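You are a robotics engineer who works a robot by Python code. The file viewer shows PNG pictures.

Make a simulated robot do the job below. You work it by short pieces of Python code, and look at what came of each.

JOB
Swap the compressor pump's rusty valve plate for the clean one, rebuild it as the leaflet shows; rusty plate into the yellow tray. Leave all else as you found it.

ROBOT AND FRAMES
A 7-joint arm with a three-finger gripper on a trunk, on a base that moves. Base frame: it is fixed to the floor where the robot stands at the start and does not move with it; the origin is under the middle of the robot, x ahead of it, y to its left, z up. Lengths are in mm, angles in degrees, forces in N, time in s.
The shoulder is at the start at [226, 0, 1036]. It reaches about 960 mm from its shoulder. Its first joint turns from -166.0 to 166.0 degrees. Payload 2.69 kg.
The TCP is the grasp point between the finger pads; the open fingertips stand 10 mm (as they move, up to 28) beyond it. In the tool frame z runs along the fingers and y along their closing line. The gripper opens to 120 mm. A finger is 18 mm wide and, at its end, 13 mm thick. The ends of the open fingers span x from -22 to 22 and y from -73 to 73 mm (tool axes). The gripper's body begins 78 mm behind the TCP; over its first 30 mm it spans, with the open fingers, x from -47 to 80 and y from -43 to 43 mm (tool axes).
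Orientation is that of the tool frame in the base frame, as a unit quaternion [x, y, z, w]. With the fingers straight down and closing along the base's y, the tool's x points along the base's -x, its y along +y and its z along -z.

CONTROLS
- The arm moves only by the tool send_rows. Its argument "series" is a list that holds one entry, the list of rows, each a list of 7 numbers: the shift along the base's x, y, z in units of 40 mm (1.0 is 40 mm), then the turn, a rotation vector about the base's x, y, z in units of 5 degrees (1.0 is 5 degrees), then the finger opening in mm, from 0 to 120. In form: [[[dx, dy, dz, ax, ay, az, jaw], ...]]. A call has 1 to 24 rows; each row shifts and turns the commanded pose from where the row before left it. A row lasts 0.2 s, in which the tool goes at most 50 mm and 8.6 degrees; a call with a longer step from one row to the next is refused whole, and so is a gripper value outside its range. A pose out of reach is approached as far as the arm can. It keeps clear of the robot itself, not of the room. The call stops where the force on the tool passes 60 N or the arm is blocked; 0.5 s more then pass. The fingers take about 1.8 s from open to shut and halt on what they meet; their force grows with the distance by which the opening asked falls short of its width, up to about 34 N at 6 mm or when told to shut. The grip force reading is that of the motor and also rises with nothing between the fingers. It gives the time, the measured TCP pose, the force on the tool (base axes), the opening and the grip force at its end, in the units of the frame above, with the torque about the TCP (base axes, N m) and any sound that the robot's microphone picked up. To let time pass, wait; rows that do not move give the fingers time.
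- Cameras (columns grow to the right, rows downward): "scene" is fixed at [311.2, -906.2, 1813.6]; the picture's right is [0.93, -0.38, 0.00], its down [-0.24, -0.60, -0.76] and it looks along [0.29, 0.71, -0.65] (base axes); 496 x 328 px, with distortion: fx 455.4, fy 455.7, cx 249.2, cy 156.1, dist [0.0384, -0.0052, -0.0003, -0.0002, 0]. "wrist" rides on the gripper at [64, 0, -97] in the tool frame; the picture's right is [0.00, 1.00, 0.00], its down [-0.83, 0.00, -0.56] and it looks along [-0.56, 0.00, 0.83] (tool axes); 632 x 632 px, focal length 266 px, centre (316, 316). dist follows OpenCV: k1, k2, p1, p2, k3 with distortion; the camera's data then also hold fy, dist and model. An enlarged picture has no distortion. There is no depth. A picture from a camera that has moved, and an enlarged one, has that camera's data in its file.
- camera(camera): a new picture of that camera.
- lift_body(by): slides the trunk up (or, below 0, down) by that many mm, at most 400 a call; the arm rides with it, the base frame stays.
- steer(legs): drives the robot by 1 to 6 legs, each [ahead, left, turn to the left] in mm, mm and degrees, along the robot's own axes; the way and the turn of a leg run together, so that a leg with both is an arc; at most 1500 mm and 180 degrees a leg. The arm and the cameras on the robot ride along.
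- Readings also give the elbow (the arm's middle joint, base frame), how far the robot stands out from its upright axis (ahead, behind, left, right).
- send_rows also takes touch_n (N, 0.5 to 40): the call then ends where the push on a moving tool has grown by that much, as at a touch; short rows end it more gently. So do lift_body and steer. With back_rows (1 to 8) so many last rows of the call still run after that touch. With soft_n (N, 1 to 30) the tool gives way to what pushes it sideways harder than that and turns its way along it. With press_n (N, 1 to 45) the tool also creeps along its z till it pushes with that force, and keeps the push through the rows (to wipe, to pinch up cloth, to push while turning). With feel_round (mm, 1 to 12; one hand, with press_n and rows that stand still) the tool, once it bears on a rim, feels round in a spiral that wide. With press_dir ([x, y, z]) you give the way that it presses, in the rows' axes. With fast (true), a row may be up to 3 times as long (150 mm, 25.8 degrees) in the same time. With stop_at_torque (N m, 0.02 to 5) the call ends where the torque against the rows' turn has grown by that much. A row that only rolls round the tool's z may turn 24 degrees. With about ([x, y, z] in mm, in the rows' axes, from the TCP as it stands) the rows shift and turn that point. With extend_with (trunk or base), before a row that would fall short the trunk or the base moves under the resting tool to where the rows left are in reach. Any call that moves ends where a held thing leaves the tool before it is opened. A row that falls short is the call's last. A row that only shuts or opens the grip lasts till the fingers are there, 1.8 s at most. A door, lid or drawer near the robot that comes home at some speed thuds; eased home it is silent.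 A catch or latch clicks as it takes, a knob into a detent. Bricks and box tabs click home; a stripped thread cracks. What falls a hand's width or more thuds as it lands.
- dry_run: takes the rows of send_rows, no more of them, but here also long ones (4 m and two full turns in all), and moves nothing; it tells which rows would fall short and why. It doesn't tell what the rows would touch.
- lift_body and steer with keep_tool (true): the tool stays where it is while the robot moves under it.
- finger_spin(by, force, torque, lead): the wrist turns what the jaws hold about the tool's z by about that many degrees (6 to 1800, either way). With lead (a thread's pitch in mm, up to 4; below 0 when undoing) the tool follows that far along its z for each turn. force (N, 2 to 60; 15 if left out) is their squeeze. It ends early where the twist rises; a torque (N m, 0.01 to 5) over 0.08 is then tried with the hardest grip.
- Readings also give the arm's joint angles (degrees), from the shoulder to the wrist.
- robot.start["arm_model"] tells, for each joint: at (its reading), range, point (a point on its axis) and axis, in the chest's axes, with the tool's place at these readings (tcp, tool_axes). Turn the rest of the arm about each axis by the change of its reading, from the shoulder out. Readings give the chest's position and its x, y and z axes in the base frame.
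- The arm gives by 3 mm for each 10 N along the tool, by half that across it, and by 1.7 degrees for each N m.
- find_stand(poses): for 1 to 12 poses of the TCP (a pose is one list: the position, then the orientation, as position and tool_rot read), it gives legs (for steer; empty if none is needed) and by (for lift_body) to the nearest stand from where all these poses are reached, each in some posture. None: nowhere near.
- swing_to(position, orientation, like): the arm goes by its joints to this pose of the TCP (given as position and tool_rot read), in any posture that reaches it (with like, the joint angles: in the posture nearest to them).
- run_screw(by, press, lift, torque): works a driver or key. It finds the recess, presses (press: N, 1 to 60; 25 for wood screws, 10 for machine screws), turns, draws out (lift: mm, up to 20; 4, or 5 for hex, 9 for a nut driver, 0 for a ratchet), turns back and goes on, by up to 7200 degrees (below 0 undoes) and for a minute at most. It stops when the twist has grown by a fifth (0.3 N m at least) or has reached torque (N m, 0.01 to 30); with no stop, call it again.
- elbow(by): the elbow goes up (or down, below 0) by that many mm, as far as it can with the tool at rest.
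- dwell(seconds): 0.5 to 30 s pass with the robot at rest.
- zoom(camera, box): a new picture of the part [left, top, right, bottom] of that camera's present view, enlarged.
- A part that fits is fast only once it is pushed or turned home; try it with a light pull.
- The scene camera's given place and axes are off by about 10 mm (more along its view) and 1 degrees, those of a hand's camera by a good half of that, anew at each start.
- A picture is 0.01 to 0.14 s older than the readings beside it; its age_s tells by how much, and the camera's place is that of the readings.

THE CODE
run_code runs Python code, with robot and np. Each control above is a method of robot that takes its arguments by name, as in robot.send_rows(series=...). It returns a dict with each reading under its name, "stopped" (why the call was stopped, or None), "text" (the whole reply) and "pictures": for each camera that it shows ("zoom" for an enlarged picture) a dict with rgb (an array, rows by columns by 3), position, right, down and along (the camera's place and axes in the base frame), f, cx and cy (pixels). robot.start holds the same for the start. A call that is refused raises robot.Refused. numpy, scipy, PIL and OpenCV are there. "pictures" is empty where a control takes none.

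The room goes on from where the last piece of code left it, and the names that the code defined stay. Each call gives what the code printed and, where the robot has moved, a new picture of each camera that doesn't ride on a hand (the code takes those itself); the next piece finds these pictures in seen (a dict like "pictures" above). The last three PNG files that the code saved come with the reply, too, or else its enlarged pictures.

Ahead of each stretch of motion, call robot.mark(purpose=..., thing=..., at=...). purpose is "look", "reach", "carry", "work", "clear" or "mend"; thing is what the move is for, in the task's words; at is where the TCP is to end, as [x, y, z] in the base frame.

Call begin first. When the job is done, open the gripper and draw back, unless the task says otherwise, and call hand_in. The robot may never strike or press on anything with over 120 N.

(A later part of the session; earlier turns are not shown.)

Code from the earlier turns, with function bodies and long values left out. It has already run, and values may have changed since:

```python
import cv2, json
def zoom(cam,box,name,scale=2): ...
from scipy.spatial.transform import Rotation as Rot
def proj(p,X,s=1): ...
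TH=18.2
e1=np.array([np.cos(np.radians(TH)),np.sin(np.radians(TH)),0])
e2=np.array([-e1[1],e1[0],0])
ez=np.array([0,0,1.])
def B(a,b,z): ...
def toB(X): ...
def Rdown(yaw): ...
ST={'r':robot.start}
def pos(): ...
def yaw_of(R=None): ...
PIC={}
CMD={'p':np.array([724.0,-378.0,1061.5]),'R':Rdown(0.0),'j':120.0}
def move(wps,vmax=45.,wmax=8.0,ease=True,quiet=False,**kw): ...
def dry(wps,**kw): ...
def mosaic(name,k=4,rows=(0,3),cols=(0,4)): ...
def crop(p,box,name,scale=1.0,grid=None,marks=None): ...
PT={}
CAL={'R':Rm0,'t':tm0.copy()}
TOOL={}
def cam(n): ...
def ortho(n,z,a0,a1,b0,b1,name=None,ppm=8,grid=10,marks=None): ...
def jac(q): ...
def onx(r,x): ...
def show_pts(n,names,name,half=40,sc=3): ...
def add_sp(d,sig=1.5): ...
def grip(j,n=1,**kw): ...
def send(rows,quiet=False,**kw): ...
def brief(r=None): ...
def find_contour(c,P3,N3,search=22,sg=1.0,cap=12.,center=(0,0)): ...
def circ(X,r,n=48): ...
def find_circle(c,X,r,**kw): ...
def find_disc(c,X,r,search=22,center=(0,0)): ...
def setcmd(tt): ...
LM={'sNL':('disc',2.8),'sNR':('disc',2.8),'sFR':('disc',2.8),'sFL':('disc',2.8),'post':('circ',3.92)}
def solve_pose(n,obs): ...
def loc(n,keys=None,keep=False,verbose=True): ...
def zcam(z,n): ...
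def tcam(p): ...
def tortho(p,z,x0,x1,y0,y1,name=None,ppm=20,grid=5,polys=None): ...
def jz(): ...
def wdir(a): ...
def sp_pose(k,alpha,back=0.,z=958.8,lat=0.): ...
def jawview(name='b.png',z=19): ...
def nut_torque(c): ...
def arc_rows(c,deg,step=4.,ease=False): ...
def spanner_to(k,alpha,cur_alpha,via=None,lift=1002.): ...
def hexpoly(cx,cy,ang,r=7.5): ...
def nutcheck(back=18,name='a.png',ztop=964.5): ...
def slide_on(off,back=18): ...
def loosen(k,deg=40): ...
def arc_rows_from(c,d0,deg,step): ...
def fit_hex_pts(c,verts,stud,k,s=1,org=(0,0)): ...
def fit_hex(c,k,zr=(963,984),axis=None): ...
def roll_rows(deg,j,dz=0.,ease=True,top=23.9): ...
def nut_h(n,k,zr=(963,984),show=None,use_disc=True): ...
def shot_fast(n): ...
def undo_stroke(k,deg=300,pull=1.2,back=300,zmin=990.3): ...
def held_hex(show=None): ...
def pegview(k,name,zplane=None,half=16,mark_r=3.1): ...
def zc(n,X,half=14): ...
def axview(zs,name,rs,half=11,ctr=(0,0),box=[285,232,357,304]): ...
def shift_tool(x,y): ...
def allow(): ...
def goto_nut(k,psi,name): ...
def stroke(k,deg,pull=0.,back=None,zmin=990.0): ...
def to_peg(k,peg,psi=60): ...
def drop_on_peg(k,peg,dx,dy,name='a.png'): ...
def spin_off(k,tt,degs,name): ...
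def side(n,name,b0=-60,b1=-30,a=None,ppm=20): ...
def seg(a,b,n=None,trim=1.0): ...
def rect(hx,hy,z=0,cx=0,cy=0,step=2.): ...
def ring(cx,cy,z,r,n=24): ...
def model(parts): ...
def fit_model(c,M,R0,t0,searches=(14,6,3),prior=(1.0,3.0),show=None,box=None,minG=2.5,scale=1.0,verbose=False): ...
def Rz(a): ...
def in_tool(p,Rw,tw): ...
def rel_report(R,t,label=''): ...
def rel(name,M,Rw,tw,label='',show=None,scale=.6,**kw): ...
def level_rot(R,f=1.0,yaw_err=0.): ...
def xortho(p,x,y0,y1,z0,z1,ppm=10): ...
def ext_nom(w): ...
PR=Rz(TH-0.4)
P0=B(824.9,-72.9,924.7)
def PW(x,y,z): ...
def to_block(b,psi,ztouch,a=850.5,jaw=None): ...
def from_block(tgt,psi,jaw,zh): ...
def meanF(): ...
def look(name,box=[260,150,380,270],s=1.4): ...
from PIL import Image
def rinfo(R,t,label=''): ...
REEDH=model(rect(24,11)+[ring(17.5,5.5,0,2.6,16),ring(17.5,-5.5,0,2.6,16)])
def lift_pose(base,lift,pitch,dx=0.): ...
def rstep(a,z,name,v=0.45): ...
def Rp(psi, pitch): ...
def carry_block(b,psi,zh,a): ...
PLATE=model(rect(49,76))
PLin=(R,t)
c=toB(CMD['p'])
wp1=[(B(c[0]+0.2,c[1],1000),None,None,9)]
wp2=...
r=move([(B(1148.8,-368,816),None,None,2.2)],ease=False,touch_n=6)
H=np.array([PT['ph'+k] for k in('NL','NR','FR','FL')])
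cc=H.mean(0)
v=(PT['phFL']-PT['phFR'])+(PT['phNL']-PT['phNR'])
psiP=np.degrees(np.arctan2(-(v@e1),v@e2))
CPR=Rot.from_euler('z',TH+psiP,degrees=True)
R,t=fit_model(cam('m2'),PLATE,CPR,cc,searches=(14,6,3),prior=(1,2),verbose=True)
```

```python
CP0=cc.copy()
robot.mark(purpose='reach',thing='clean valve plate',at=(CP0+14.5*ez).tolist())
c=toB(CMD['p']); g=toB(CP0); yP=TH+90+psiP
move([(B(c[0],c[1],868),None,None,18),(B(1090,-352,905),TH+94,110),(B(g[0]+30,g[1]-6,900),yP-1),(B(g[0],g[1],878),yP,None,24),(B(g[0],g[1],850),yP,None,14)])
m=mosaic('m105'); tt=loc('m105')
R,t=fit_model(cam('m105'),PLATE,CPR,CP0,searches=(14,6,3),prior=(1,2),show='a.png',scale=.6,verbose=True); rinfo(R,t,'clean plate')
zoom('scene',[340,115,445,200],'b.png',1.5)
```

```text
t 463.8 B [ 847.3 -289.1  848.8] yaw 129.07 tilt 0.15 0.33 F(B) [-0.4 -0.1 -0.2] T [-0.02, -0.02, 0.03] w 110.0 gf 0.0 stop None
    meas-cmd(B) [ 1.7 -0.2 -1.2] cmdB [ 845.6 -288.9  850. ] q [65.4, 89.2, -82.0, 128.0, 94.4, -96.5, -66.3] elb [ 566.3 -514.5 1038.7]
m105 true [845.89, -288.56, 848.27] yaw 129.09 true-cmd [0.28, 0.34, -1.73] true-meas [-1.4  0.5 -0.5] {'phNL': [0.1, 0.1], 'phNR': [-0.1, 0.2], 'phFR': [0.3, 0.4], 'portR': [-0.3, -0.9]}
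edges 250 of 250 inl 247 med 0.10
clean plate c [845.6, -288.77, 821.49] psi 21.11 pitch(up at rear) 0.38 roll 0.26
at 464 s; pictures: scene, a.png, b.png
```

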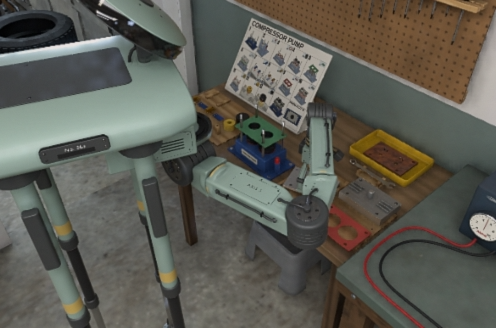

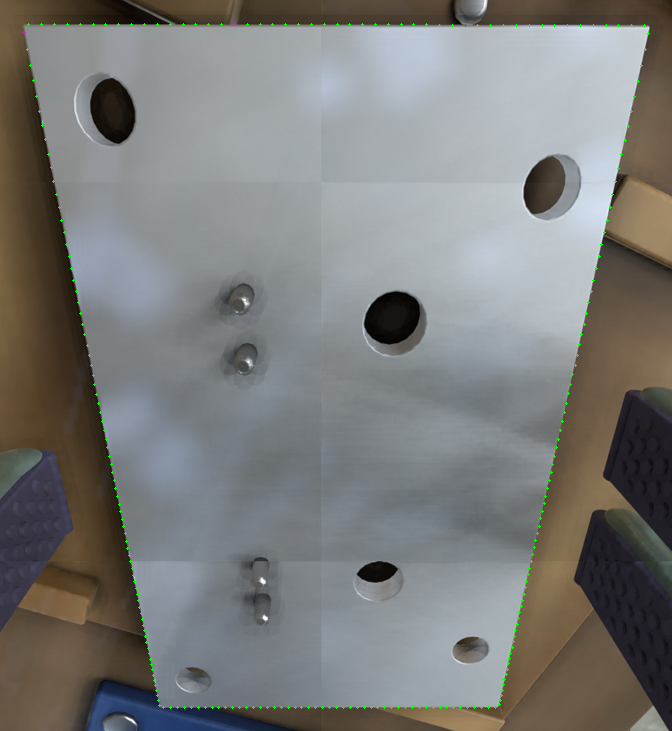

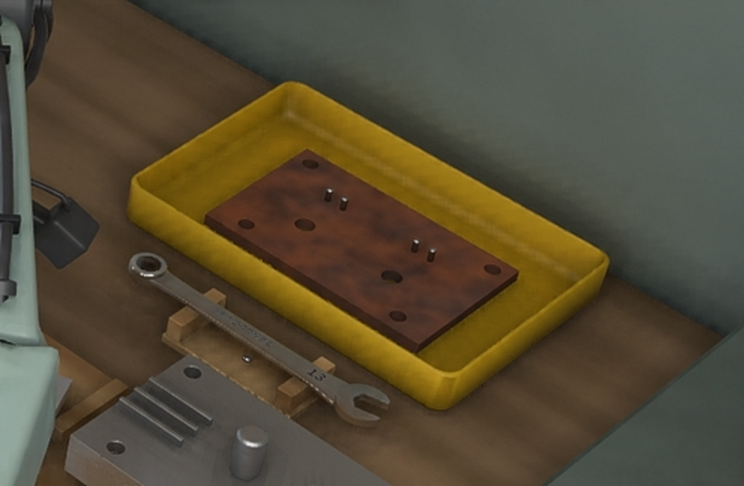

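```python
move([(B(g[0]-0.2,g[1]-0.2,837.7),None,104,5)],ease=False)
m=mosaic('m106'); tt=loc('m106')
if abs(tt[2]-836.3)>0.7: move([(CMD['p']-ez*(tt[2]-836.3),None,None)],ease=False,quiet=True)
grip(88)
for k in list(LM):
    if k.startswith(('ph','port')): LM.pop(k)
robot.mark(purpose='carry',thing='clean valve plate (onto the studs)',at=B(824.9,-72.9,939.2).tolist())
c=toB(CMD['p'])
move([(B(c[0],c[1],c[2]+22),None,None,9)]); print(toB(meanF()))
hl={k:CPR.inv().apply(PT[k]-CP0) for k in('phNL','phNR','phFL','phFR','portL','portR')}; print({k:v.round(2).tolist() for k,v in hl.items()})
print({k:PR.inv().apply(PT[k]-P0).round(2).tolist() for k in('sNL','sNR','sFL','sFR')})
PLH=model(rect(49,76)+[ring(v[0],v[1],0,4.9 if k.startswith('ph') else 6,16) for k,v in hl.items()])
m=mosaic('m107'); R,t=fit_model(tcam(m),PLH,*PLin,searches=(14,6,3),prior=(1,2),show='a.png',scale=.6,verbose=True); rel_report(R,t,'plate'); CPin=(R,t)
```

```text
t 464.7 B [ 847.2 -288.1  836.6] yaw 129.07 tilt -0.01 0.32 F(B) [ 0.1  0.2 -0.1] T [0.05, 0.0, 0.02] w 104.1 gf 0.1 stop None
    meas-cmd(B) [ 1.8  1.  -1.1] cmdB [ 845.4 -289.1  837.7] q [65.6, 89.0, -83.9, 128.2, 93.1, -95.2, -66.4] elb [ 567.3 -516.5 1035.2]
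m106 true [845.97, -288.62, 836.27] yaw 129.05 true-cmd [0.57, 0.48, -1.43] true-meas [-1.2 -0.5 -0.3] {'phNL': [0.4, 0.1], 'phNR': [-0.2, 0.2], 'phFR': [0.5, -0.1], 'portR': [-0.5, -0.2]}
t 465.5 B [ 847.1 -288.2  836.8] yaw 129.07 tilt -0.01 0.32 F(B) [-0.6 -0.2  0.7] T [-0.04, 0.02, 0.04] w 98.0 gf 32.2 stop None
    ['mean force: [-0.25, -0.07, 0.16]']
    meas-cmd(B) [ 1.7  0.9 -0.9] cmdB [ 845.4 -289.1  837.7] q [65.6, 89.0, -83.9, 128.2, 93.2, -95.3, -66.4] elb [ 562.3 -516.2 1036.5]
t 466.8 B [ 847.  -289.5  859.1] yaw 129.07 tilt -0.01 0.32 F(B) [ 0.3  0.5 -7.4] T [0.03, 0.0, 0.01] w 98.0 gf 32.6 stop None
    meas-cmd(B) [ 1.6 -0.4 -0.6] cmdB [ 845.4 -289.1  859.7] q [65.3, 90.2, -80.8, 127.6, 96.0, -97.0, -66.4] elb [ 569.1 -516.5 1045. ]
[ 0.3  0.5 -7.4]
{'phNL': [-37.98, 53.91, -0.01], 'phNR': [-37.95, -53.91, -0.05], 'phFL': [37.98, 64.87, 0.0], 'phFR': [37.95, -64.87, 0.06], 'portL': [-11.99, 30.88, 0.01], 'portR': [-11.96, -30.98, -0.01]}
{'sNL': [-38.06, 54.2, 43.91], 'sNR': [-38.17, -53.88, 43.97], 'sFL': [38.06, 65.23, 43.96], 'sFR': [37.91, -64.9, 44.0]}
edges 346 of 346 inl 292 med 0.22
plate in tool: t [0.19, 0.22, 15.08] normal lean x,y (deg) 0.01 0.26 x-axis at -90.17
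at 467 s; pictures: scene, a.png
```

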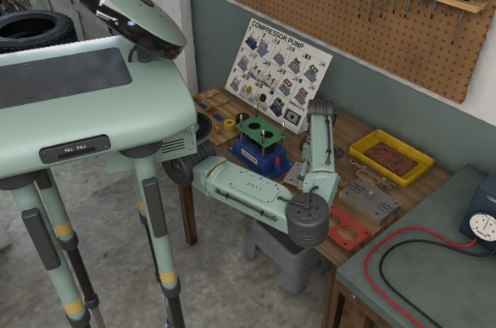

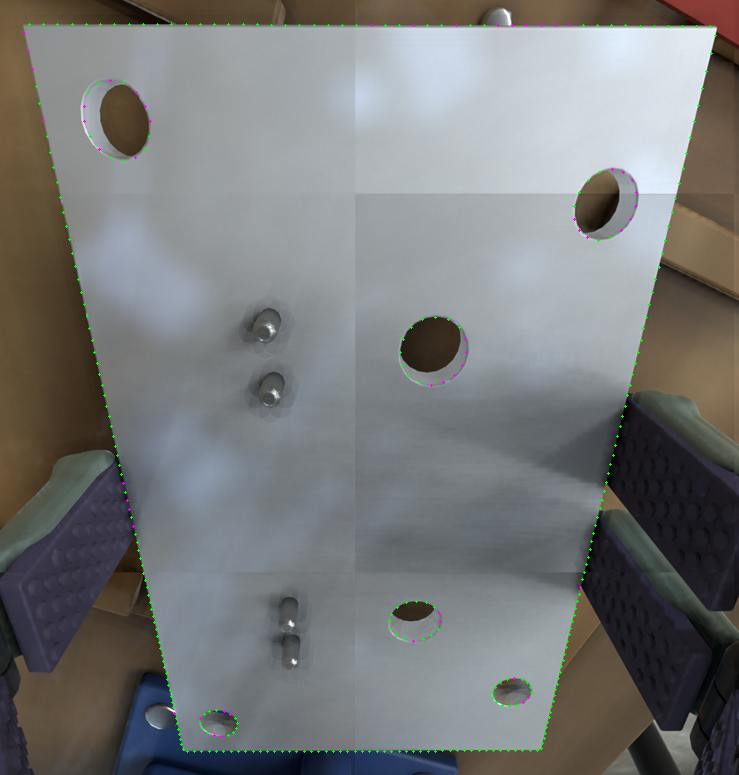

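```python
def tool_for(Rw,tw,Rin_,tin_,level=True):
    Rt=Rw*Rin_.inv()
    if level: Rt=Rdown(yaw_of(Rt))
    return tw-Rt.apply(tin_),Rt
PT0=PW(-0.06,0.16,0)
pT,RT=tool_for(PR,PT0,*CPin); print(toB(pT),yaw_of(RT))
g=toB(pT); yT=yaw_of(RT)
move([(B(843,-284,940),TH+105,None,36),(B(835,-236,1006),TH+98),(B(g[0],g[1]-10,1010),yT),(B(g[0]-0.6,g[1]-0.5,997),yT,None,10)])
m=mosaic('m108'); Image.fromarray(m['rgb']).resize((1264,948),Image.LANCZOS).save('a.png')
print({k:toB(PT[k]).round(1).tolist() for k in PT if k.startswith(('bolt','dip','post','base'))}, LM)
```

```text
[825.1 -72.6 939.8] 107.62835056285151
t 469.5 B [825.1 -73.2 995. ] yaw 107.31 tilt 0.03 0.16 F(B) [ 0.6 -0.4 -9.3] T [0.02, 0.01, 0.0] w 98.0 gf 33.0 stop None
    meas-cmd(B) [ 0.7 -0.1 -2. ] cmdB [824.5 -73.1 997. ] q [37.0, 112.1, -67.5, 125.1, 120.9, -94.1, -13.6] elb [ 705.6 -410.8 1186.7]
{'boltFR': [873.2, -169.9, 807.5], 'boltNL': [776.5, 25.0, 807.5], 'boltNR': [775.0, -169.3, 807.5], 'dip': [809.9, -170.4, 867.8], 'post': [796.4, 128.0, 837.6]} {'sNL': ('disc', 2.8), 'sNR': ('disc', 2.8), 'sFR': ('disc', 2.8), 'sFL': ('disc', 2.8), 'post': ('circ', 3.92)}
at 469 s; pictures: scene, a.png
```

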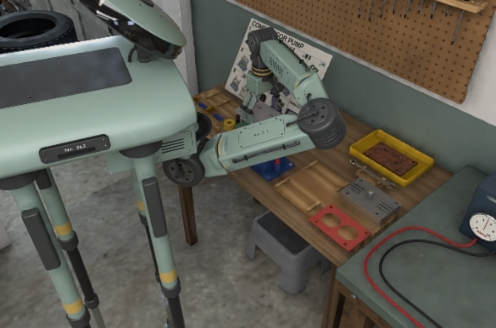

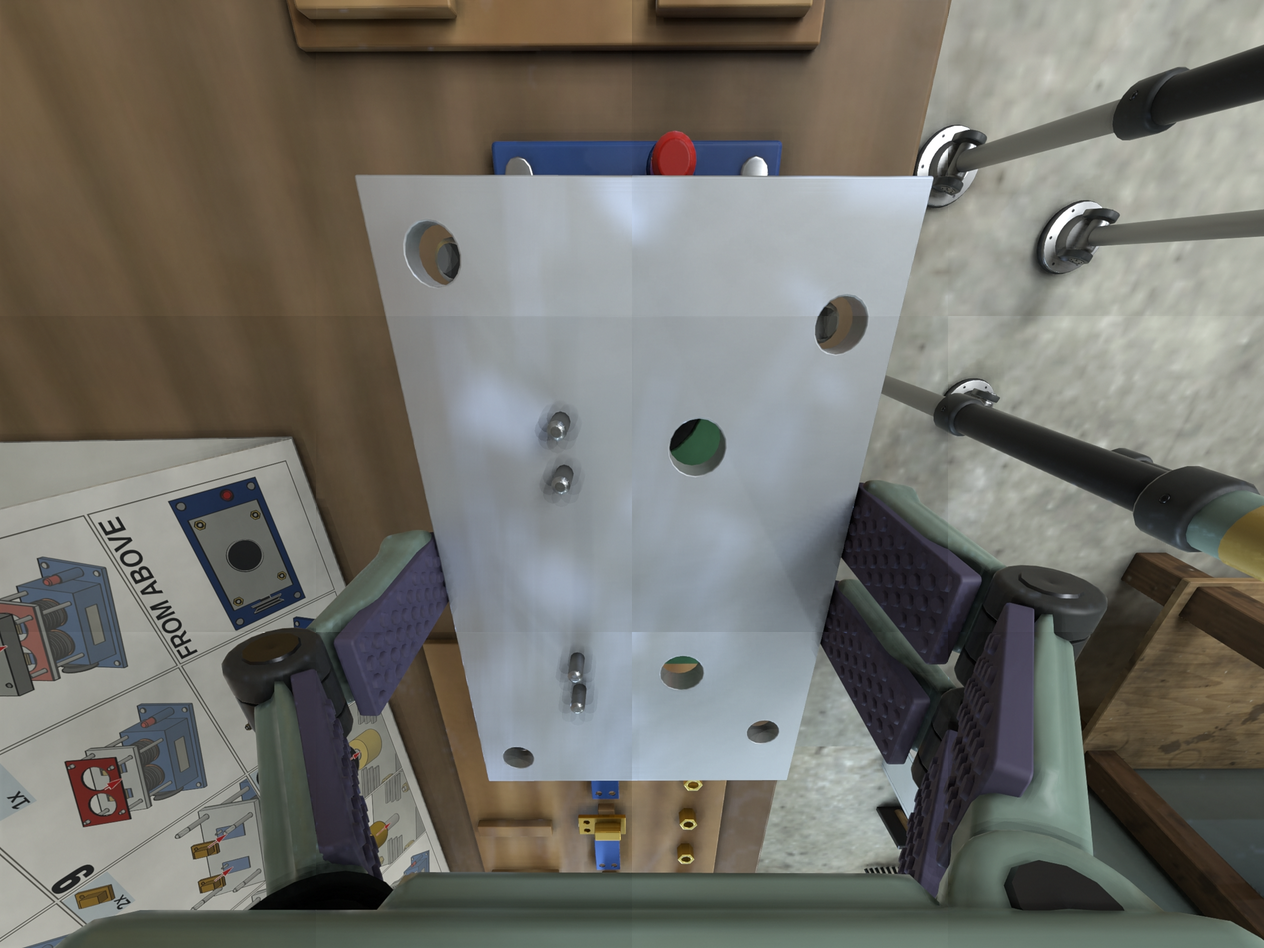

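```python
def holeview(n,Rin_,tin_,keys=('FR','NR'),file='h.png',zs=968.7,rh=4.9,holes=None):
    """top views at the stud-top level, marks on the held part's hole axes"""
    p=PIC[n]; Rt,tt=TOOL.get(n,(p['R'],p['tcp'])); ims=[]
    for k in keys:
        hx=(holes or hl)['ph'+k]; X=tt+Rt.apply(tin_+Rin_.apply(hx)); nz=Rt.apply(Rin_.apply([0,0,1.])); X=X+nz*(zs-X[2])/nz[2]; h=np.array([X@e1,X@e2])
        z=zc(n,X+3*ez,13); z['rgb']=np.clip(255*(z['rgb']/255.)**0.7,0,255).astype(np.uint8)
        ortho(z,zs,h[0]-10,h[0]+10,h[1]-10,h[1]+10,'t.png',30,grid=2,marks=[[h[0],h[1],2.8],[h[0],h[1],3.9]]); ims.append(Image.open('t.png').copy())
        print(k,'hole axis',h.round(2),'stud (map)',toB(PT['s'+k])[:2].round(2))
    I=Image.new('RGB',(600*len(ims),600)); [I.paste(im,(600*i,0)) for i,im in enumerate(ims)]; I.save(file)
R,t=fit_model(tcam(PIC['m108']),PLH,*CPin,prior=(1,2)); rel_report(R,t,'plate'); CPin=(R,t)
holeview('m108',*CPin)
```

```text
plate in tool: t [0.19, 0.22, 15.08] normal lean x,y (deg) 0.04 0.28 x-axis at -90.18
FR hole axis [ 862.1 -138.6] stud (map) [ 862.4 -138.1]
NR hole axis [ 786.4 -126.7] stud (map) [ 786.4 -126.5]
at 469 s; pictures: t.png, h.png
```

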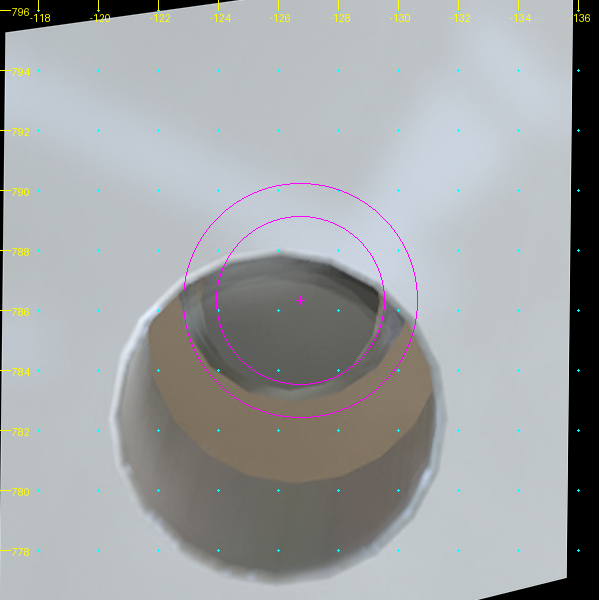

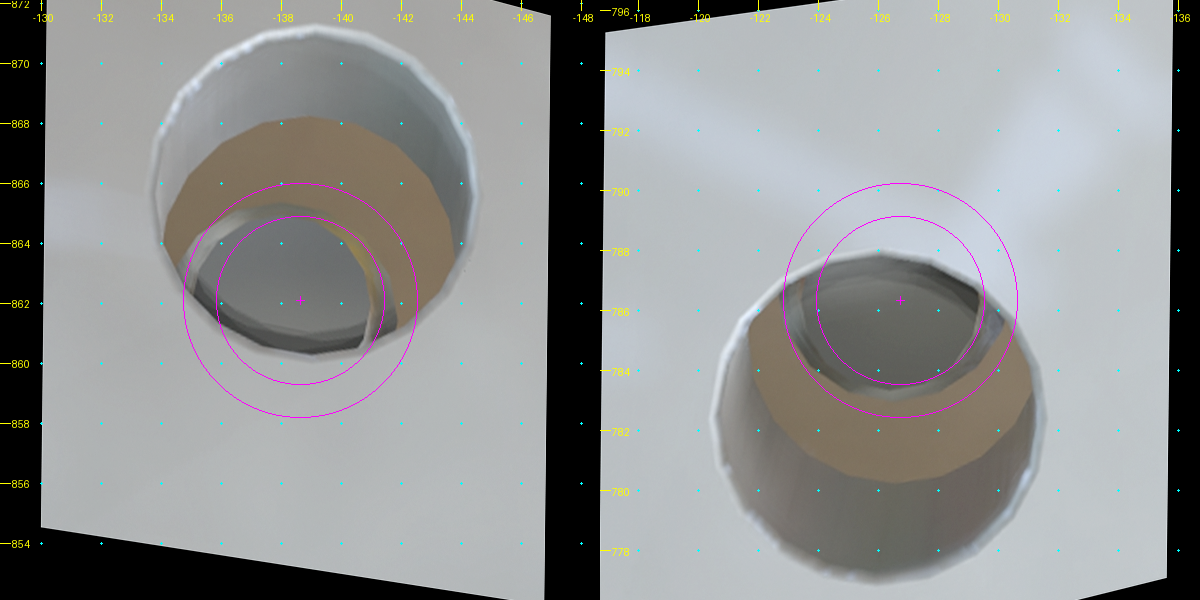

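```python
c=toB(CMD['p']); a_,b_=c[0]-0.1,c[1]+0.5
r=move([(B(a_,b_,995.5),yT+0.2,None,2),(B(a_,b_,984),None,None,3)],ease=False,touch_n=4)
if not r['stopped']:
    r=move([(B(a_,b_,946),None,None,9)],ease=False)
    print(toB(meanF()))
m=mosaic('m109'); tt=loc('m109'); Image.fromarray(m['rgb']).resize((1264,948),Image.LANCZOS).save('a.png')
R,t=fit_model(tcam(m),PLH,*CPin,prior=(1,2)); rel_report(R,t,'plate')
```

```text
t 471.0 B [826.2 -71.4 983.5] yaw 107.31 tilt -0.04 0.25 F(B) [ 0.4 -0.5 -8.5] T [0.01, 0.01, -0.01] w 98.0 gf 31.9 stop None
    meas-cmd(B) [ 1.9  1.1 -0.5] cmdB [824.4 -72.6 984. ] q [36.8, 111.2, -68.9, 126.2, 119.4, -93.1, -13.0] elb [ 707.9 -413.8 1179.4]
t 472.5 B [824.2 -72.5 943.5] yaw 107.31 tilt -0.04 0.25 F(B) [ 0.4 -0.  -8.2] T [-0.03, 0.01, -0.01] w 98.0 gf 32.3 stop None
    meas-cmd(B) [-0.2  0.1 -2.5] cmdB [824.4 -72.6 946. ] q [36.7, 109.4, -73.7, 129.3, 115.1, -89.5, -12.1] elb [ 713.1 -416.7 1169.7]
[ 0.4 -0.  -8.2]
m109 true [825.1, -72.54, 943.68] yaw 107.42 true-cmd [0.74, 0.01, -2.32] true-meas [ 0.9 -0.1  0.2] {'sNL': [0.4, -0.5], 'sFR': [-0.3, 0.2], 'post': [-0.3, -0.0]}
plate in tool: t [0.2, 0.22, 15.06] normal lean x,y (deg) 0.04 0.26 x-axis at -90.17
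at 472 s; pictures: scene, a.png
```

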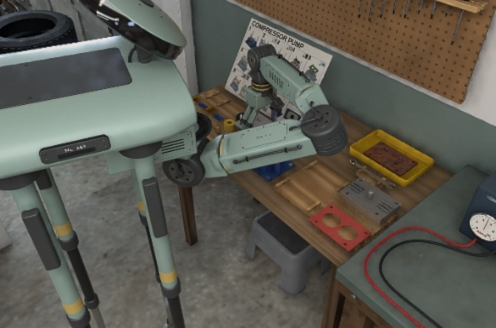

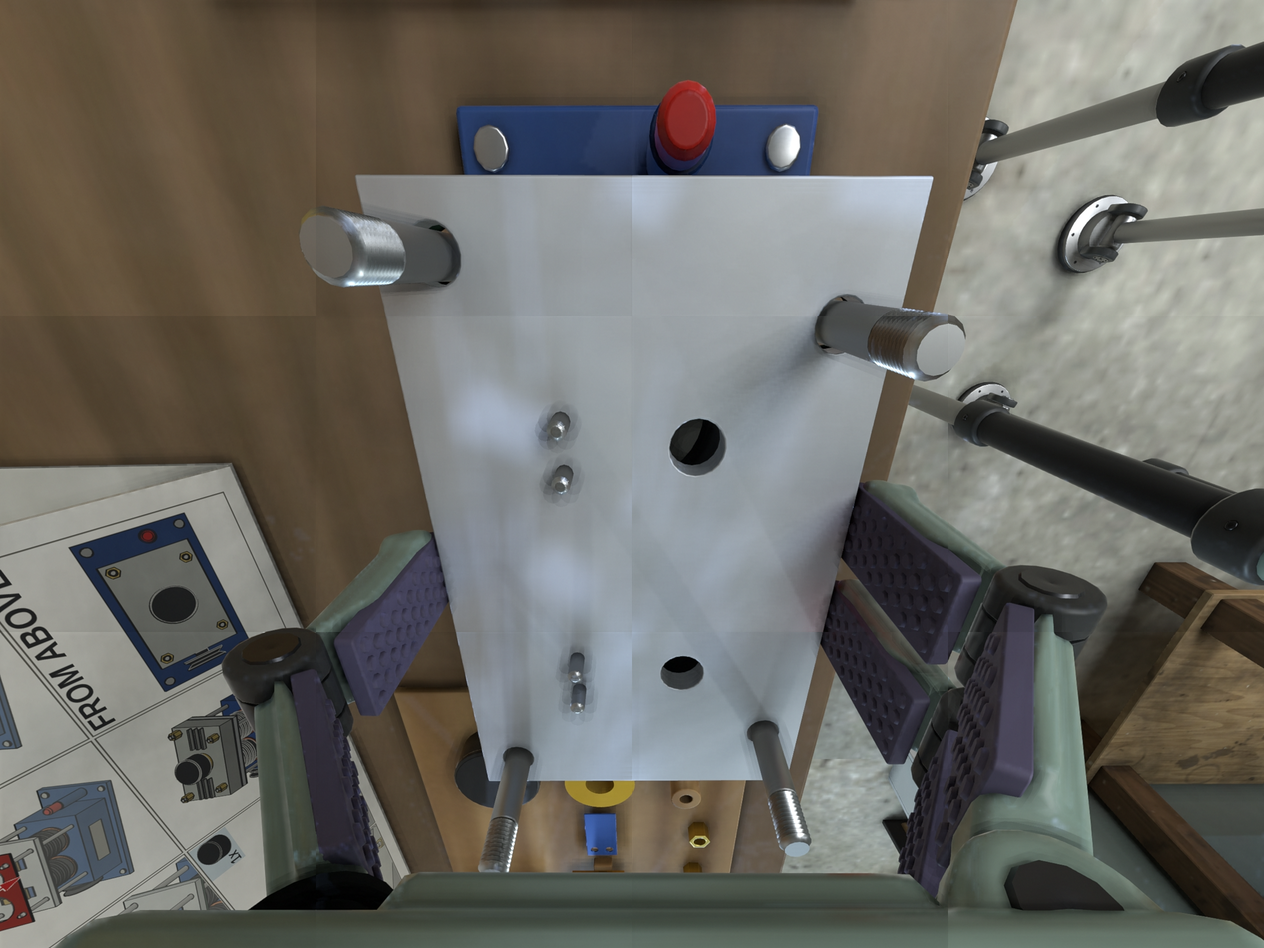

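```python
r=move([(B(a_,b_,938.3),None,None,2.2),(B(a_,b_,938.3),None,None)],ease=False); print(toB(meanF()))
m=mosaic('m110'); tt=loc('m110')
if toB(meanF())[2]>-3:
    robot.mark(purpose='clear',thing='clean valve plate',at=B(a_,b_,1010).tolist())
    grip(108)
m=mosaic('m111'); tt=loc('m111')
R,t=fit_model(cam('m111'),PLH,PR,P0,prior=(1,2),show='a.png',scale=.6); rinfo(R,t,'clean plate on pump'); CPW=(R,t)
```

```text
t 473.4 B [825.2 -72.  939.5] yaw 107.25 tilt -0.23 0.12 F(B) [0.  0.  0.3] T [-0.08, 0.16, 0.02] w 98.0 gf 33.1 stop None
    meas-cmd(B) [0.8 0.5 1.2] cmdB [824.4 -72.6 938.3] q [36.4, 109.0, -74.5, 129.4, 114.6, -89.3, -11.9] elb [ 714.3 -414.2 1162.4]
[0.  0.  0.3]
m110 true [824.98, -72.55, 939.58] yaw 107.22 true-cmd [0.61, 0.01, 1.28] true-meas [-0.2 -0.5  0.1] {'sNL': [-0.0, -0.0], 'post': [-0.1, -0.1]}
t 475.3 B [825.7 -71.7 943. ] yaw 107.41 tilt -0.07 0.09 F(B) [-0.8  0.5 -0.2] T [0.0, 0.03, 0.01] w 107.7 gf 0.1 stop None
    ['mean force: [-0.01, -0.11, -1.04]']
    meas-cmd(B) [1.4 0.9 4.7] cmdB [824.4 -72.6 938.3] q [36.5, 109.1, -73.8, 129.2, 114.9, -89.7, -11.9] elb [ 716.3 -418.9 1166.4]
m111 true [825.0, -72.08, 943.17] yaw 107.34 true-cmd [0.63, 0.48, 4.87] true-meas [-0.7 -0.4  0.2] {'sNL': [0.2, -0.2], 'post': [-0.5, 0.1]}
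clean plate on pump c [824.87, -72.21, 924.45] psi -0.69 pitch(up at rear) 0.07 roll 0.11
at 475 s; pictures: scene, a.png
```

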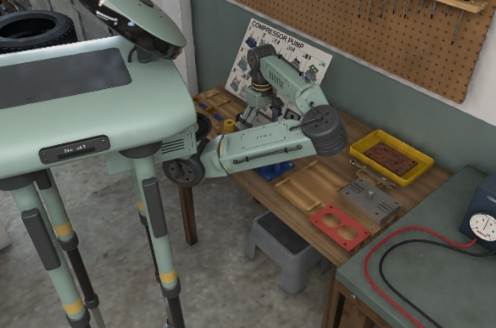

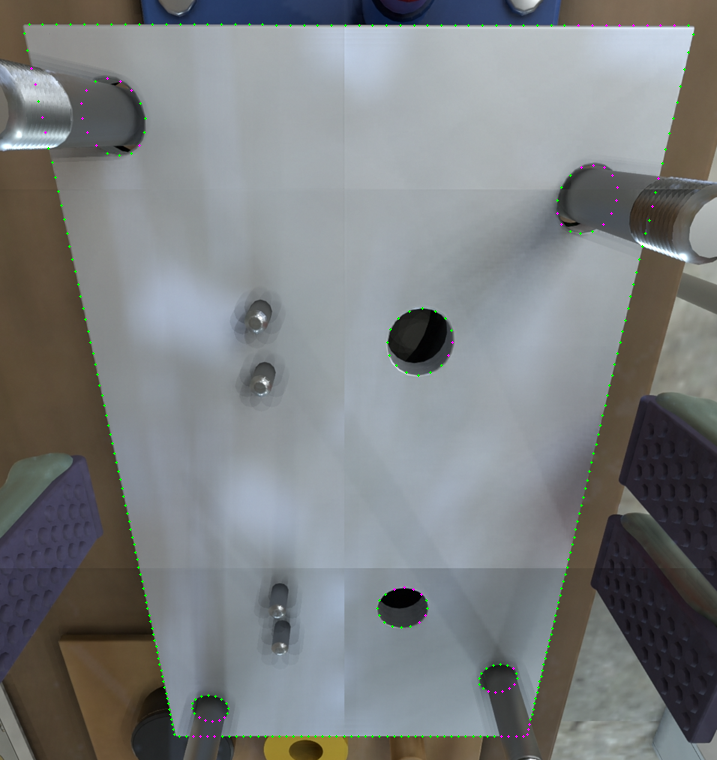

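```python
robot.mark(purpose='reach',thing='right reed',at=B(852.7,306.5,837.6).tolist())
c=toB(CMD['p'])
move([(B(c[0],c[1],965),None,None,20),(B(c[0],c[1]+5,1012),None,85,30),(B(830,45,1016),TH+89.6,55),(B(850,270,935),None,34),(B(851.7,305.5,875),None,None,35),(B(851.7,306,846),None,None,14)])
m=mosaic('m112')
Rflip=Rot.from_euler('xyz',[0,180,0],degrees=True)
R,t=fit_model(tcam(m),REEDH,Rflip,[8,0,pos()[2]-811.3+1.0],searches=(24,10,4,3),prior=(3,1),show='a.png'); rel_report(R,t,'reed')
```

```text
t 479.6 B [851.8 304.  843.9] yaw 107.66 tilt 0.00 0.00 F(B) [-1.  -0.1  0.5] T [-0.01, 0.01, 0.02] w 33.8 gf 0.0 stop None
    meas-cmd(B) [ 0.1 -2.  -2.1] cmdB [851.7 306.  846. ] q [-29.8, 99.3, -94.3, 81.7, 99.7, -87.2, 3.3] elb [ 833.9  -54.5 1094.8]
reed in tool: t [6.45, -0.94, 33.26] normal lean x,y (deg) -1.14 -1.44 x-axis at 179.37
at 480 s; pictures: scene, a.png
```

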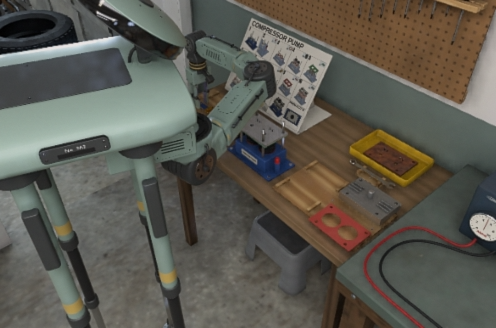

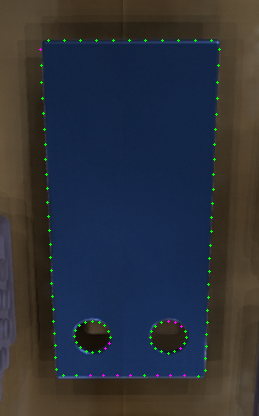

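```python
def pick_reed(R,t,name,depth=26.6,xo=7.5):
    p=CMD['p']+CMD['R'].apply([t[0]-xo,t[1]-0.2,t[2]-depth]); x=R.apply([1,0,0]); dy=((np.degrees(np.arctan2(x[1],x[0]))-180+180)%360)-180
    move([(p,yaw_of(CMD['R'])-dy,27,3.5)],ease=False)
    R1,t1=fit_model(tcam(mosaic(name)),REEDH,Rflip,[xo,0.2,depth],searches=(14,6,3),prior=(3,1)); rel_report(R1,t1,'before pinch')
    if abs(t1[2]-depth)>0.9: move([(CMD['p']-ez*(t1[2]-depth),None,None)],ease=False,quiet=True)
    grip(19.5)
    move([(CMD['p']+ez*22,None,None,10)],quiet=True)
    R2,t2=fit_model(tcam(mosaic(name)),REEDH,R1,t1,searches=(14,6,3),prior=(3,1),show='a.png',scale=1.5); rel_report(R2,t2,'held'); brief()
    return R2,t2
Rin,tin=pick_reed(R,t,'m113')
```

```text
t 480.5 B [854.2 307.2 839.2] yaw 108.07 tilt 0.23 -0.12 F(B) [-0.3  1.1 -0.2] T [0.02, 0.0, 0.03] w 26.5 gf 0.1 stop None
    meas-cmd(B) [ 1.3  0.1 -0.1] cmdB [852.9 307.  839.3] q [-30.1, 98.7, -94.7, 81.2, 99.1, -86.8, 2.6] elb [ 832.1  -55.6 1087.8]
before pinch in tool: t [7.77, 0.8, 26.35] normal lean x,y (deg) -1.11 -1.00 x-axis at 179.93
t 481.3 B [854.2 307.2 839.4] yaw 108.07 tilt 0.23 -0.12 F(B) [0.  1.  0.2] T [0.01, 0.01, 0.01] w 22.2 gf 10.2 stop None
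    ['mean force: [-0.33, -0.12, 0.01]']
    meas-cmd(B) [1.3 0.1 0.1] cmdB [852.9 307.  839.3] q [-30.0, 98.7, -94.6, 81.3, 99.1, -86.8, 2.6] elb [ 832.1  -55.6 1087.8]
held in tool: t [7.81, 0.18, 27.03] normal lean x,y (deg) -0.14 -0.19 x-axis at 179.97
t 482.6 B [853.5 307.4 861. ] yaw 108.07 tilt 0.23 -0.12 F(B) [ 0.3  0.5 -0.5] T [-0.01, 0.03, 0.0] w 22.2 gf 9.2 stop None
at 483 s; pictures: scene, a.png
```

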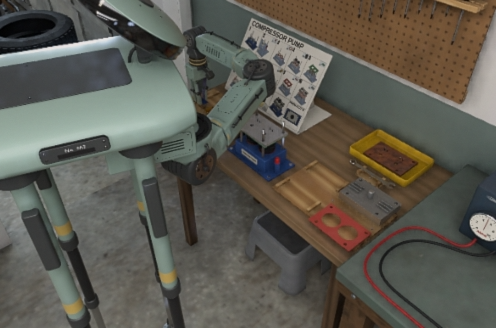

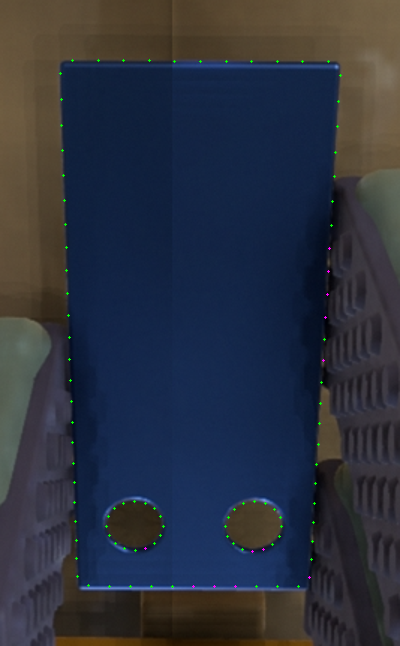

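```python
def plate_cam(n,R0,t0):
    """camera of picture n in the clean plate's own frame"""
    c=cam(n); R,t=fit_model(c,PLH,R0,t0,prior=(1,2)); Ri=R.inv(); d=dict(c)
    d['position']=Ri.apply(c['position']-t)
    for k in('right','down','along'): d[k]=Ri.apply(c[k])
    return d
pcs=[plate_cam('m111',*CPW),plate_cam('m105',CPR,CP0),plate_cam('m89',CPR,CP0),plate_cam('m92',CPR,CP0)]
def ortho_loc(c,z,x0,x1,y0,y1,ppm=24):
    xx=x1-(np.arange(int((x1-x0)*ppm))+.5)/ppm; yy=y1-(np.arange(int((y1-y0)*ppm))+.5)/ppm
    X=np.stack(np.broadcast_arrays(xx[:,None],yy[None,:],z),-1); uv=(proj(c,X)-.5).astype(np.float32)
    return cv2.remap(c['rgb'],uv[...,0],uv[...,1],cv2.INTER_CUBIC)
from PIL import ImageDraw
rows=[]
for c in pcs:
    print(c['position'].round(1))
    row=[]
    for yc in(31,-31):
        I=Image.fromarray(ortho_loc(c,9.5,12,24,yc-12,yc+12)); d=ImageDraw.Draw(I)
        for yy in(yc-5.5,yc+5.5):
            u=(yc+12-yy)*24; v=(24-18)*24; d.ellipse([u-24,v-24,u+24,v+24],outline=(255,0,255)); d.point([(u,v)],fill=(255,0,255))
        row.append(np.array(I))
    rows.append(np.hstack(row))
Image.fromarray(np.vstack(rows)).save('a.png')
```

```text
[  2.3 -62.2 121.2]
[  2.9 -62.3 129.2]
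[ 25.5 182.1 243.6]
[-19.4 205.8 242.1]
at 483 s; pictures: a.png
```

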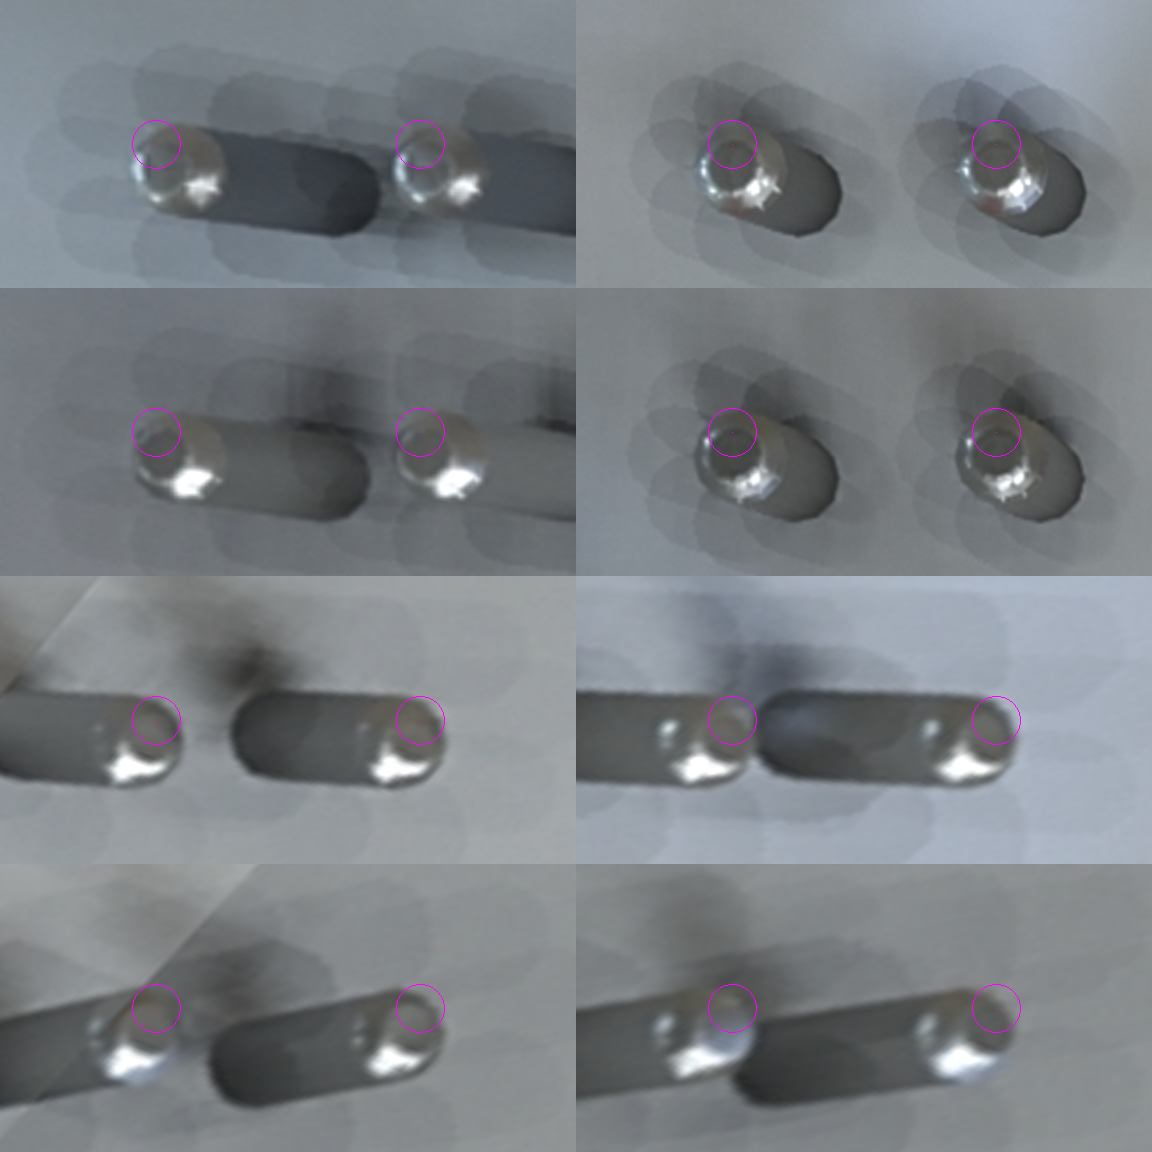

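```python
CAMT=np.array(CAL['t'])
def truer(t,dz=0.65): return CAMT+(np.array(t)-CAMT)*(t[2]-dz-CAMT[2])/(t[2]-CAMT[2])
def over_pins(side,Rin_,tin_,gap,thick):
    yc=31 if side=='L' else -31
    Rw,tw=CPW; X=tw+Rw.apply([0,yc,0]); X[2]=924.6+9.4+gap+thick
    return tool_for(Rw,X,Rin_,tin_)
def pin_err(name,side,hole_t,show=None):
    """hole_t: the two holes in the tool frame. Returns the shift that the tool needs (tool axes), the yaw, and the height of the holes over the pin tops"""
    m=mosaic(name); R,t=fit_model(tcam(m),PLH,*in_tool(m,*CPW),searches=(20,8,3),prior=(2,1),show=show,scale=.6)
    yc=31 if side=='L' else -31; P=np.array([t+R.apply([17.4,yc+s,9.4]) for s in(5.5,-5.5)])
    n=R.apply([0,0,1.]); D=P-hole_t; h=-(D@n); Dl=D+h[:,None]*n
    x=R.apply([1,0,0]); hv=hole_t[0]-hole_t[1]; pv=P[0]-P[1]; ang=np.degrees(np.arctan2(np.cross(hv,pv)[2],hv@pv))
    rel_report(R,t,'plate'); print('need shift (tool)',Dl.mean(0).round(2),'turn about tool z %.2f'%ang,'holes over pin tops',h.round(2))
    return Dl.mean(0),ang,h.mean(),(R,t)
def reed_holes(R,t): return np.array([truer(t+R.apply([17.5,s,0])) for s in(5.5,-5.5)])
pT,RT=over_pins('R',Rin,truer(tin),2.5,0.8); g=toB(pT); print(g,yaw_of(RT))
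robot.mark(purpose='carry',thing='right reed (onto its pins)',at=B(g[0],g[1],955.5).tolist())
c=toB(CMD['p']); yT=yaw_of(RT)
move([(B(c[0]-5,c[1]-50,945),TH+72),(B(830,50,1014),TH+31),(B(g[0],g[1]+8,1012),yT+2),(B(g[0],g[1],985),yT,None,22),(B(g[0],g[1],g[2]+1),None,None,10)])
d,ang,h,PLt=pin_err('m114','R',reed_holes(Rin,tin),show='a.png')
R,t=fit_model(tcam(PIC['m114']),REEDH,Rin,tin,prior=(3,1)); rel_report(R,t,'reed')
crop(PIC['m114'],(1130,1000,1430,1300),'b.png',3)
```

```text
[ 832.6 -103.5  963.7] 17.476377591267852
t 486.0 B [ 833.5 -103.8  964.2] yaw 17.25 tilt 0.21 -0.15 F(B) [0.9 0.6 0.1] T [0.01, -0.01, 0.04] w 22.2 gf 9.6 stop None
    meas-cmd(B) [ 0.9 -0.3 -0.5] cmdB [ 832.6 -103.5  964.7] q [40.8, 107.7, -70.1, 127.6, 115.9, -94.2, 73.7] elb [ 696.3 -434.8 1156.4]
plate in tool: t [8.6, 31.73, 39.55] normal lean x,y (deg) 0.04 -0.11 x-axis at 179.68
need shift (tool) [ 0.4  0.6 -0. ] turn about tool z -0.29 holes over pin tops [3.8 3.8]
reed in tool: t [7.53, 0.11, 27.83] normal lean x,y (deg) 0.87 -1.20 x-axis at 179.77
at 486 s; pictures: scene, a.png, b.png
```

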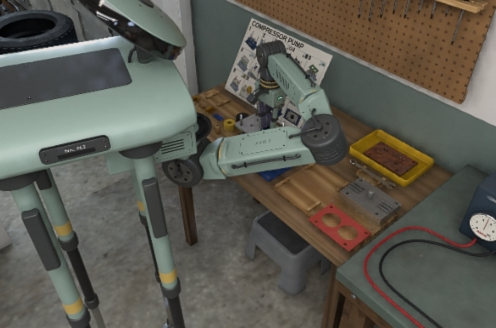

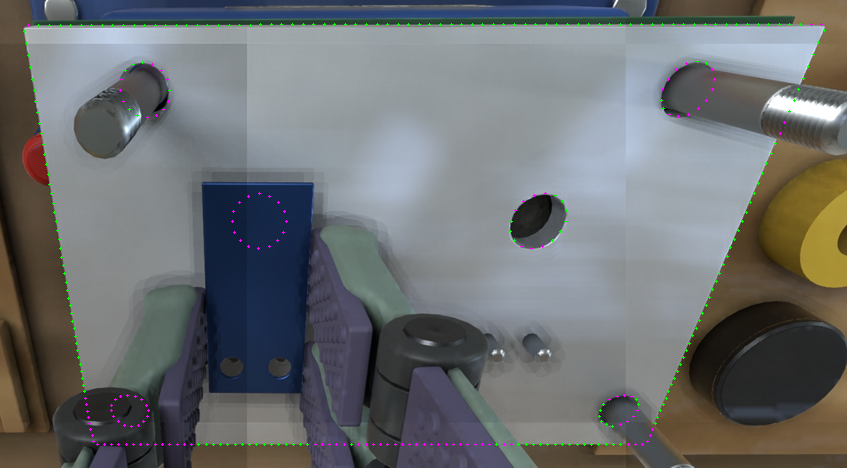

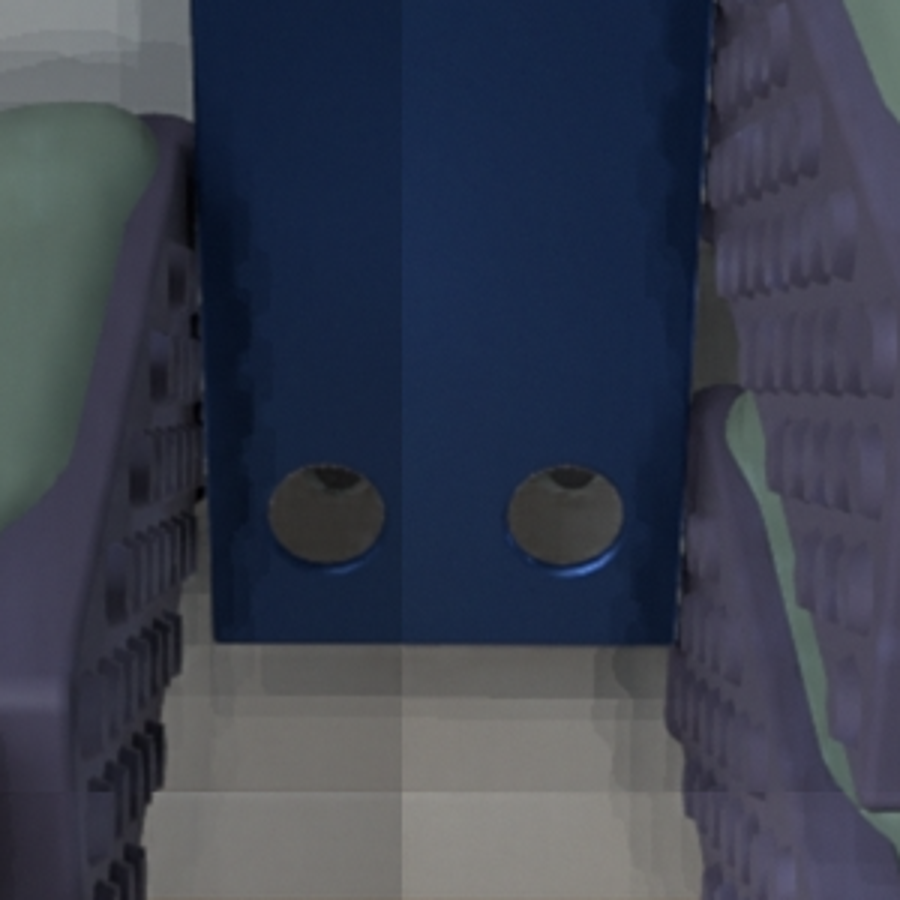

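```python
move([(CMD['p']+CMD['R'].apply([d[0],d[1]*0.85,2.2]),yaw_of(CMD['R'])-ang,None,1.2)],ease=False)
d,ang,h,PLt=pin_err('m115','R',reed_holes(Rin,tin))
crop(PIC['m115'],(1130,1000,1430,1300),'b.png',3)
```

```text
t 486.5 B [ 833.2 -103.6  964.3] yaw 17.25 tilt 0.21 -0.15 F(B) [-0.5 -0.2 -0.2] T [0.03, -0.01, 0.02] w 22.2 gf 9.2 stop None
    meas-cmd(B) [ 1.  -0.7  1.8] cmdB [ 832.2 -102.9  962.5] q [40.8, 107.6, -70.2, 127.6, 115.7, -94.1, 73.7] elb [ 697.8 -437.5 1157.1]
plate in tool: t [8.8, 31.7, 38.22] normal lean x,y (deg) -0.00 -0.09 x-axis at 179.67
need shift (tool) [ 0.6  0.6 -0. ] turn about tool z -0.30 holes over pin tops [2.5 2.5]
at 487 s; pictures: scene, b.png
```

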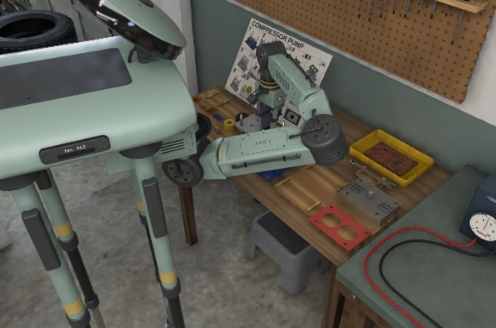

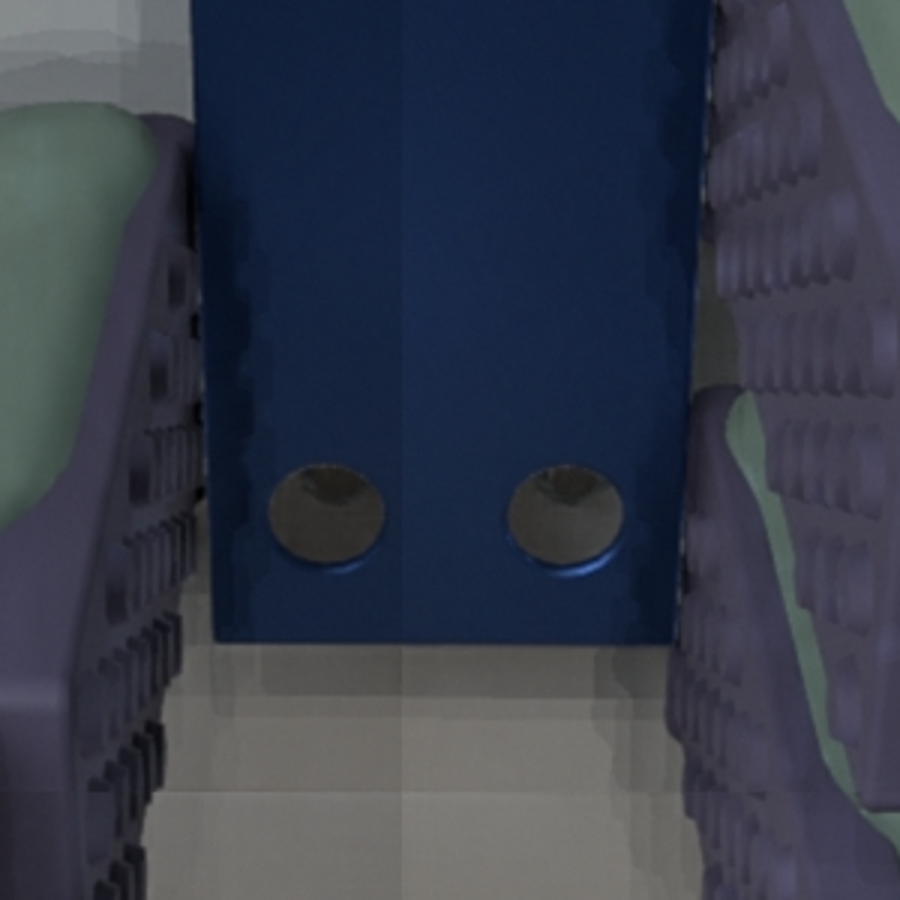

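```python
r=move([(CMD['p']+CMD['R'].apply([0.3,0.4,0.8]),None,None,1.0),(CMD['p']+CMD['R'].apply([0.3,0.4,6.0]),None,None,1.0)],ease=False,touch_n=2)
d,ang,h,PLt=pin_err('m116','R',reed_holes(Rin,tin))
R,t=fit_model(tcam(PIC['m116']),REEDH,Rin,tin,prior=(3,1)); rel_report(R,t,'reed')
crop(PIC['m116'],(1130,1000,1430,1300),'b.png',3)
```

```text
t 488.0 B [ 832.6 -103.   960.4] yaw 17.25 tilt 0.21 -0.15 F(B) [ 0.1 -0.6  0.2] T [-0.01, -0.02, -0.02] w 22.2 gf 9.3 stop stopped in row 5: the force on the tool changed by as much as was asked; the commanded pose now lies on the row's line, as far along as the tool got
    meas-cmd(B) [ 0.7 -0.5  0. ] cmdB [ 831.9 -102.5  960.4] q [40.5, 107.5, -70.5, 127.8, 115.5, -93.9, 74.0] elb [ 694.6 -436.3 1153.1]
plate in tool: t [8.33, 30.35, 36.06] normal lean x,y (deg) -0.02 -0.04 x-axis at 179.69
need shift (tool) [ 0.1 -0.7  0. ] turn about tool z -0.28 holes over pin tops [0.3 0.2]
reed in tool: t [7.5, 0.12, 27.79] normal lean x,y (deg) 1.36 -1.02 x-axis at 179.74
at 488 s; pictures: scene, b.png
```

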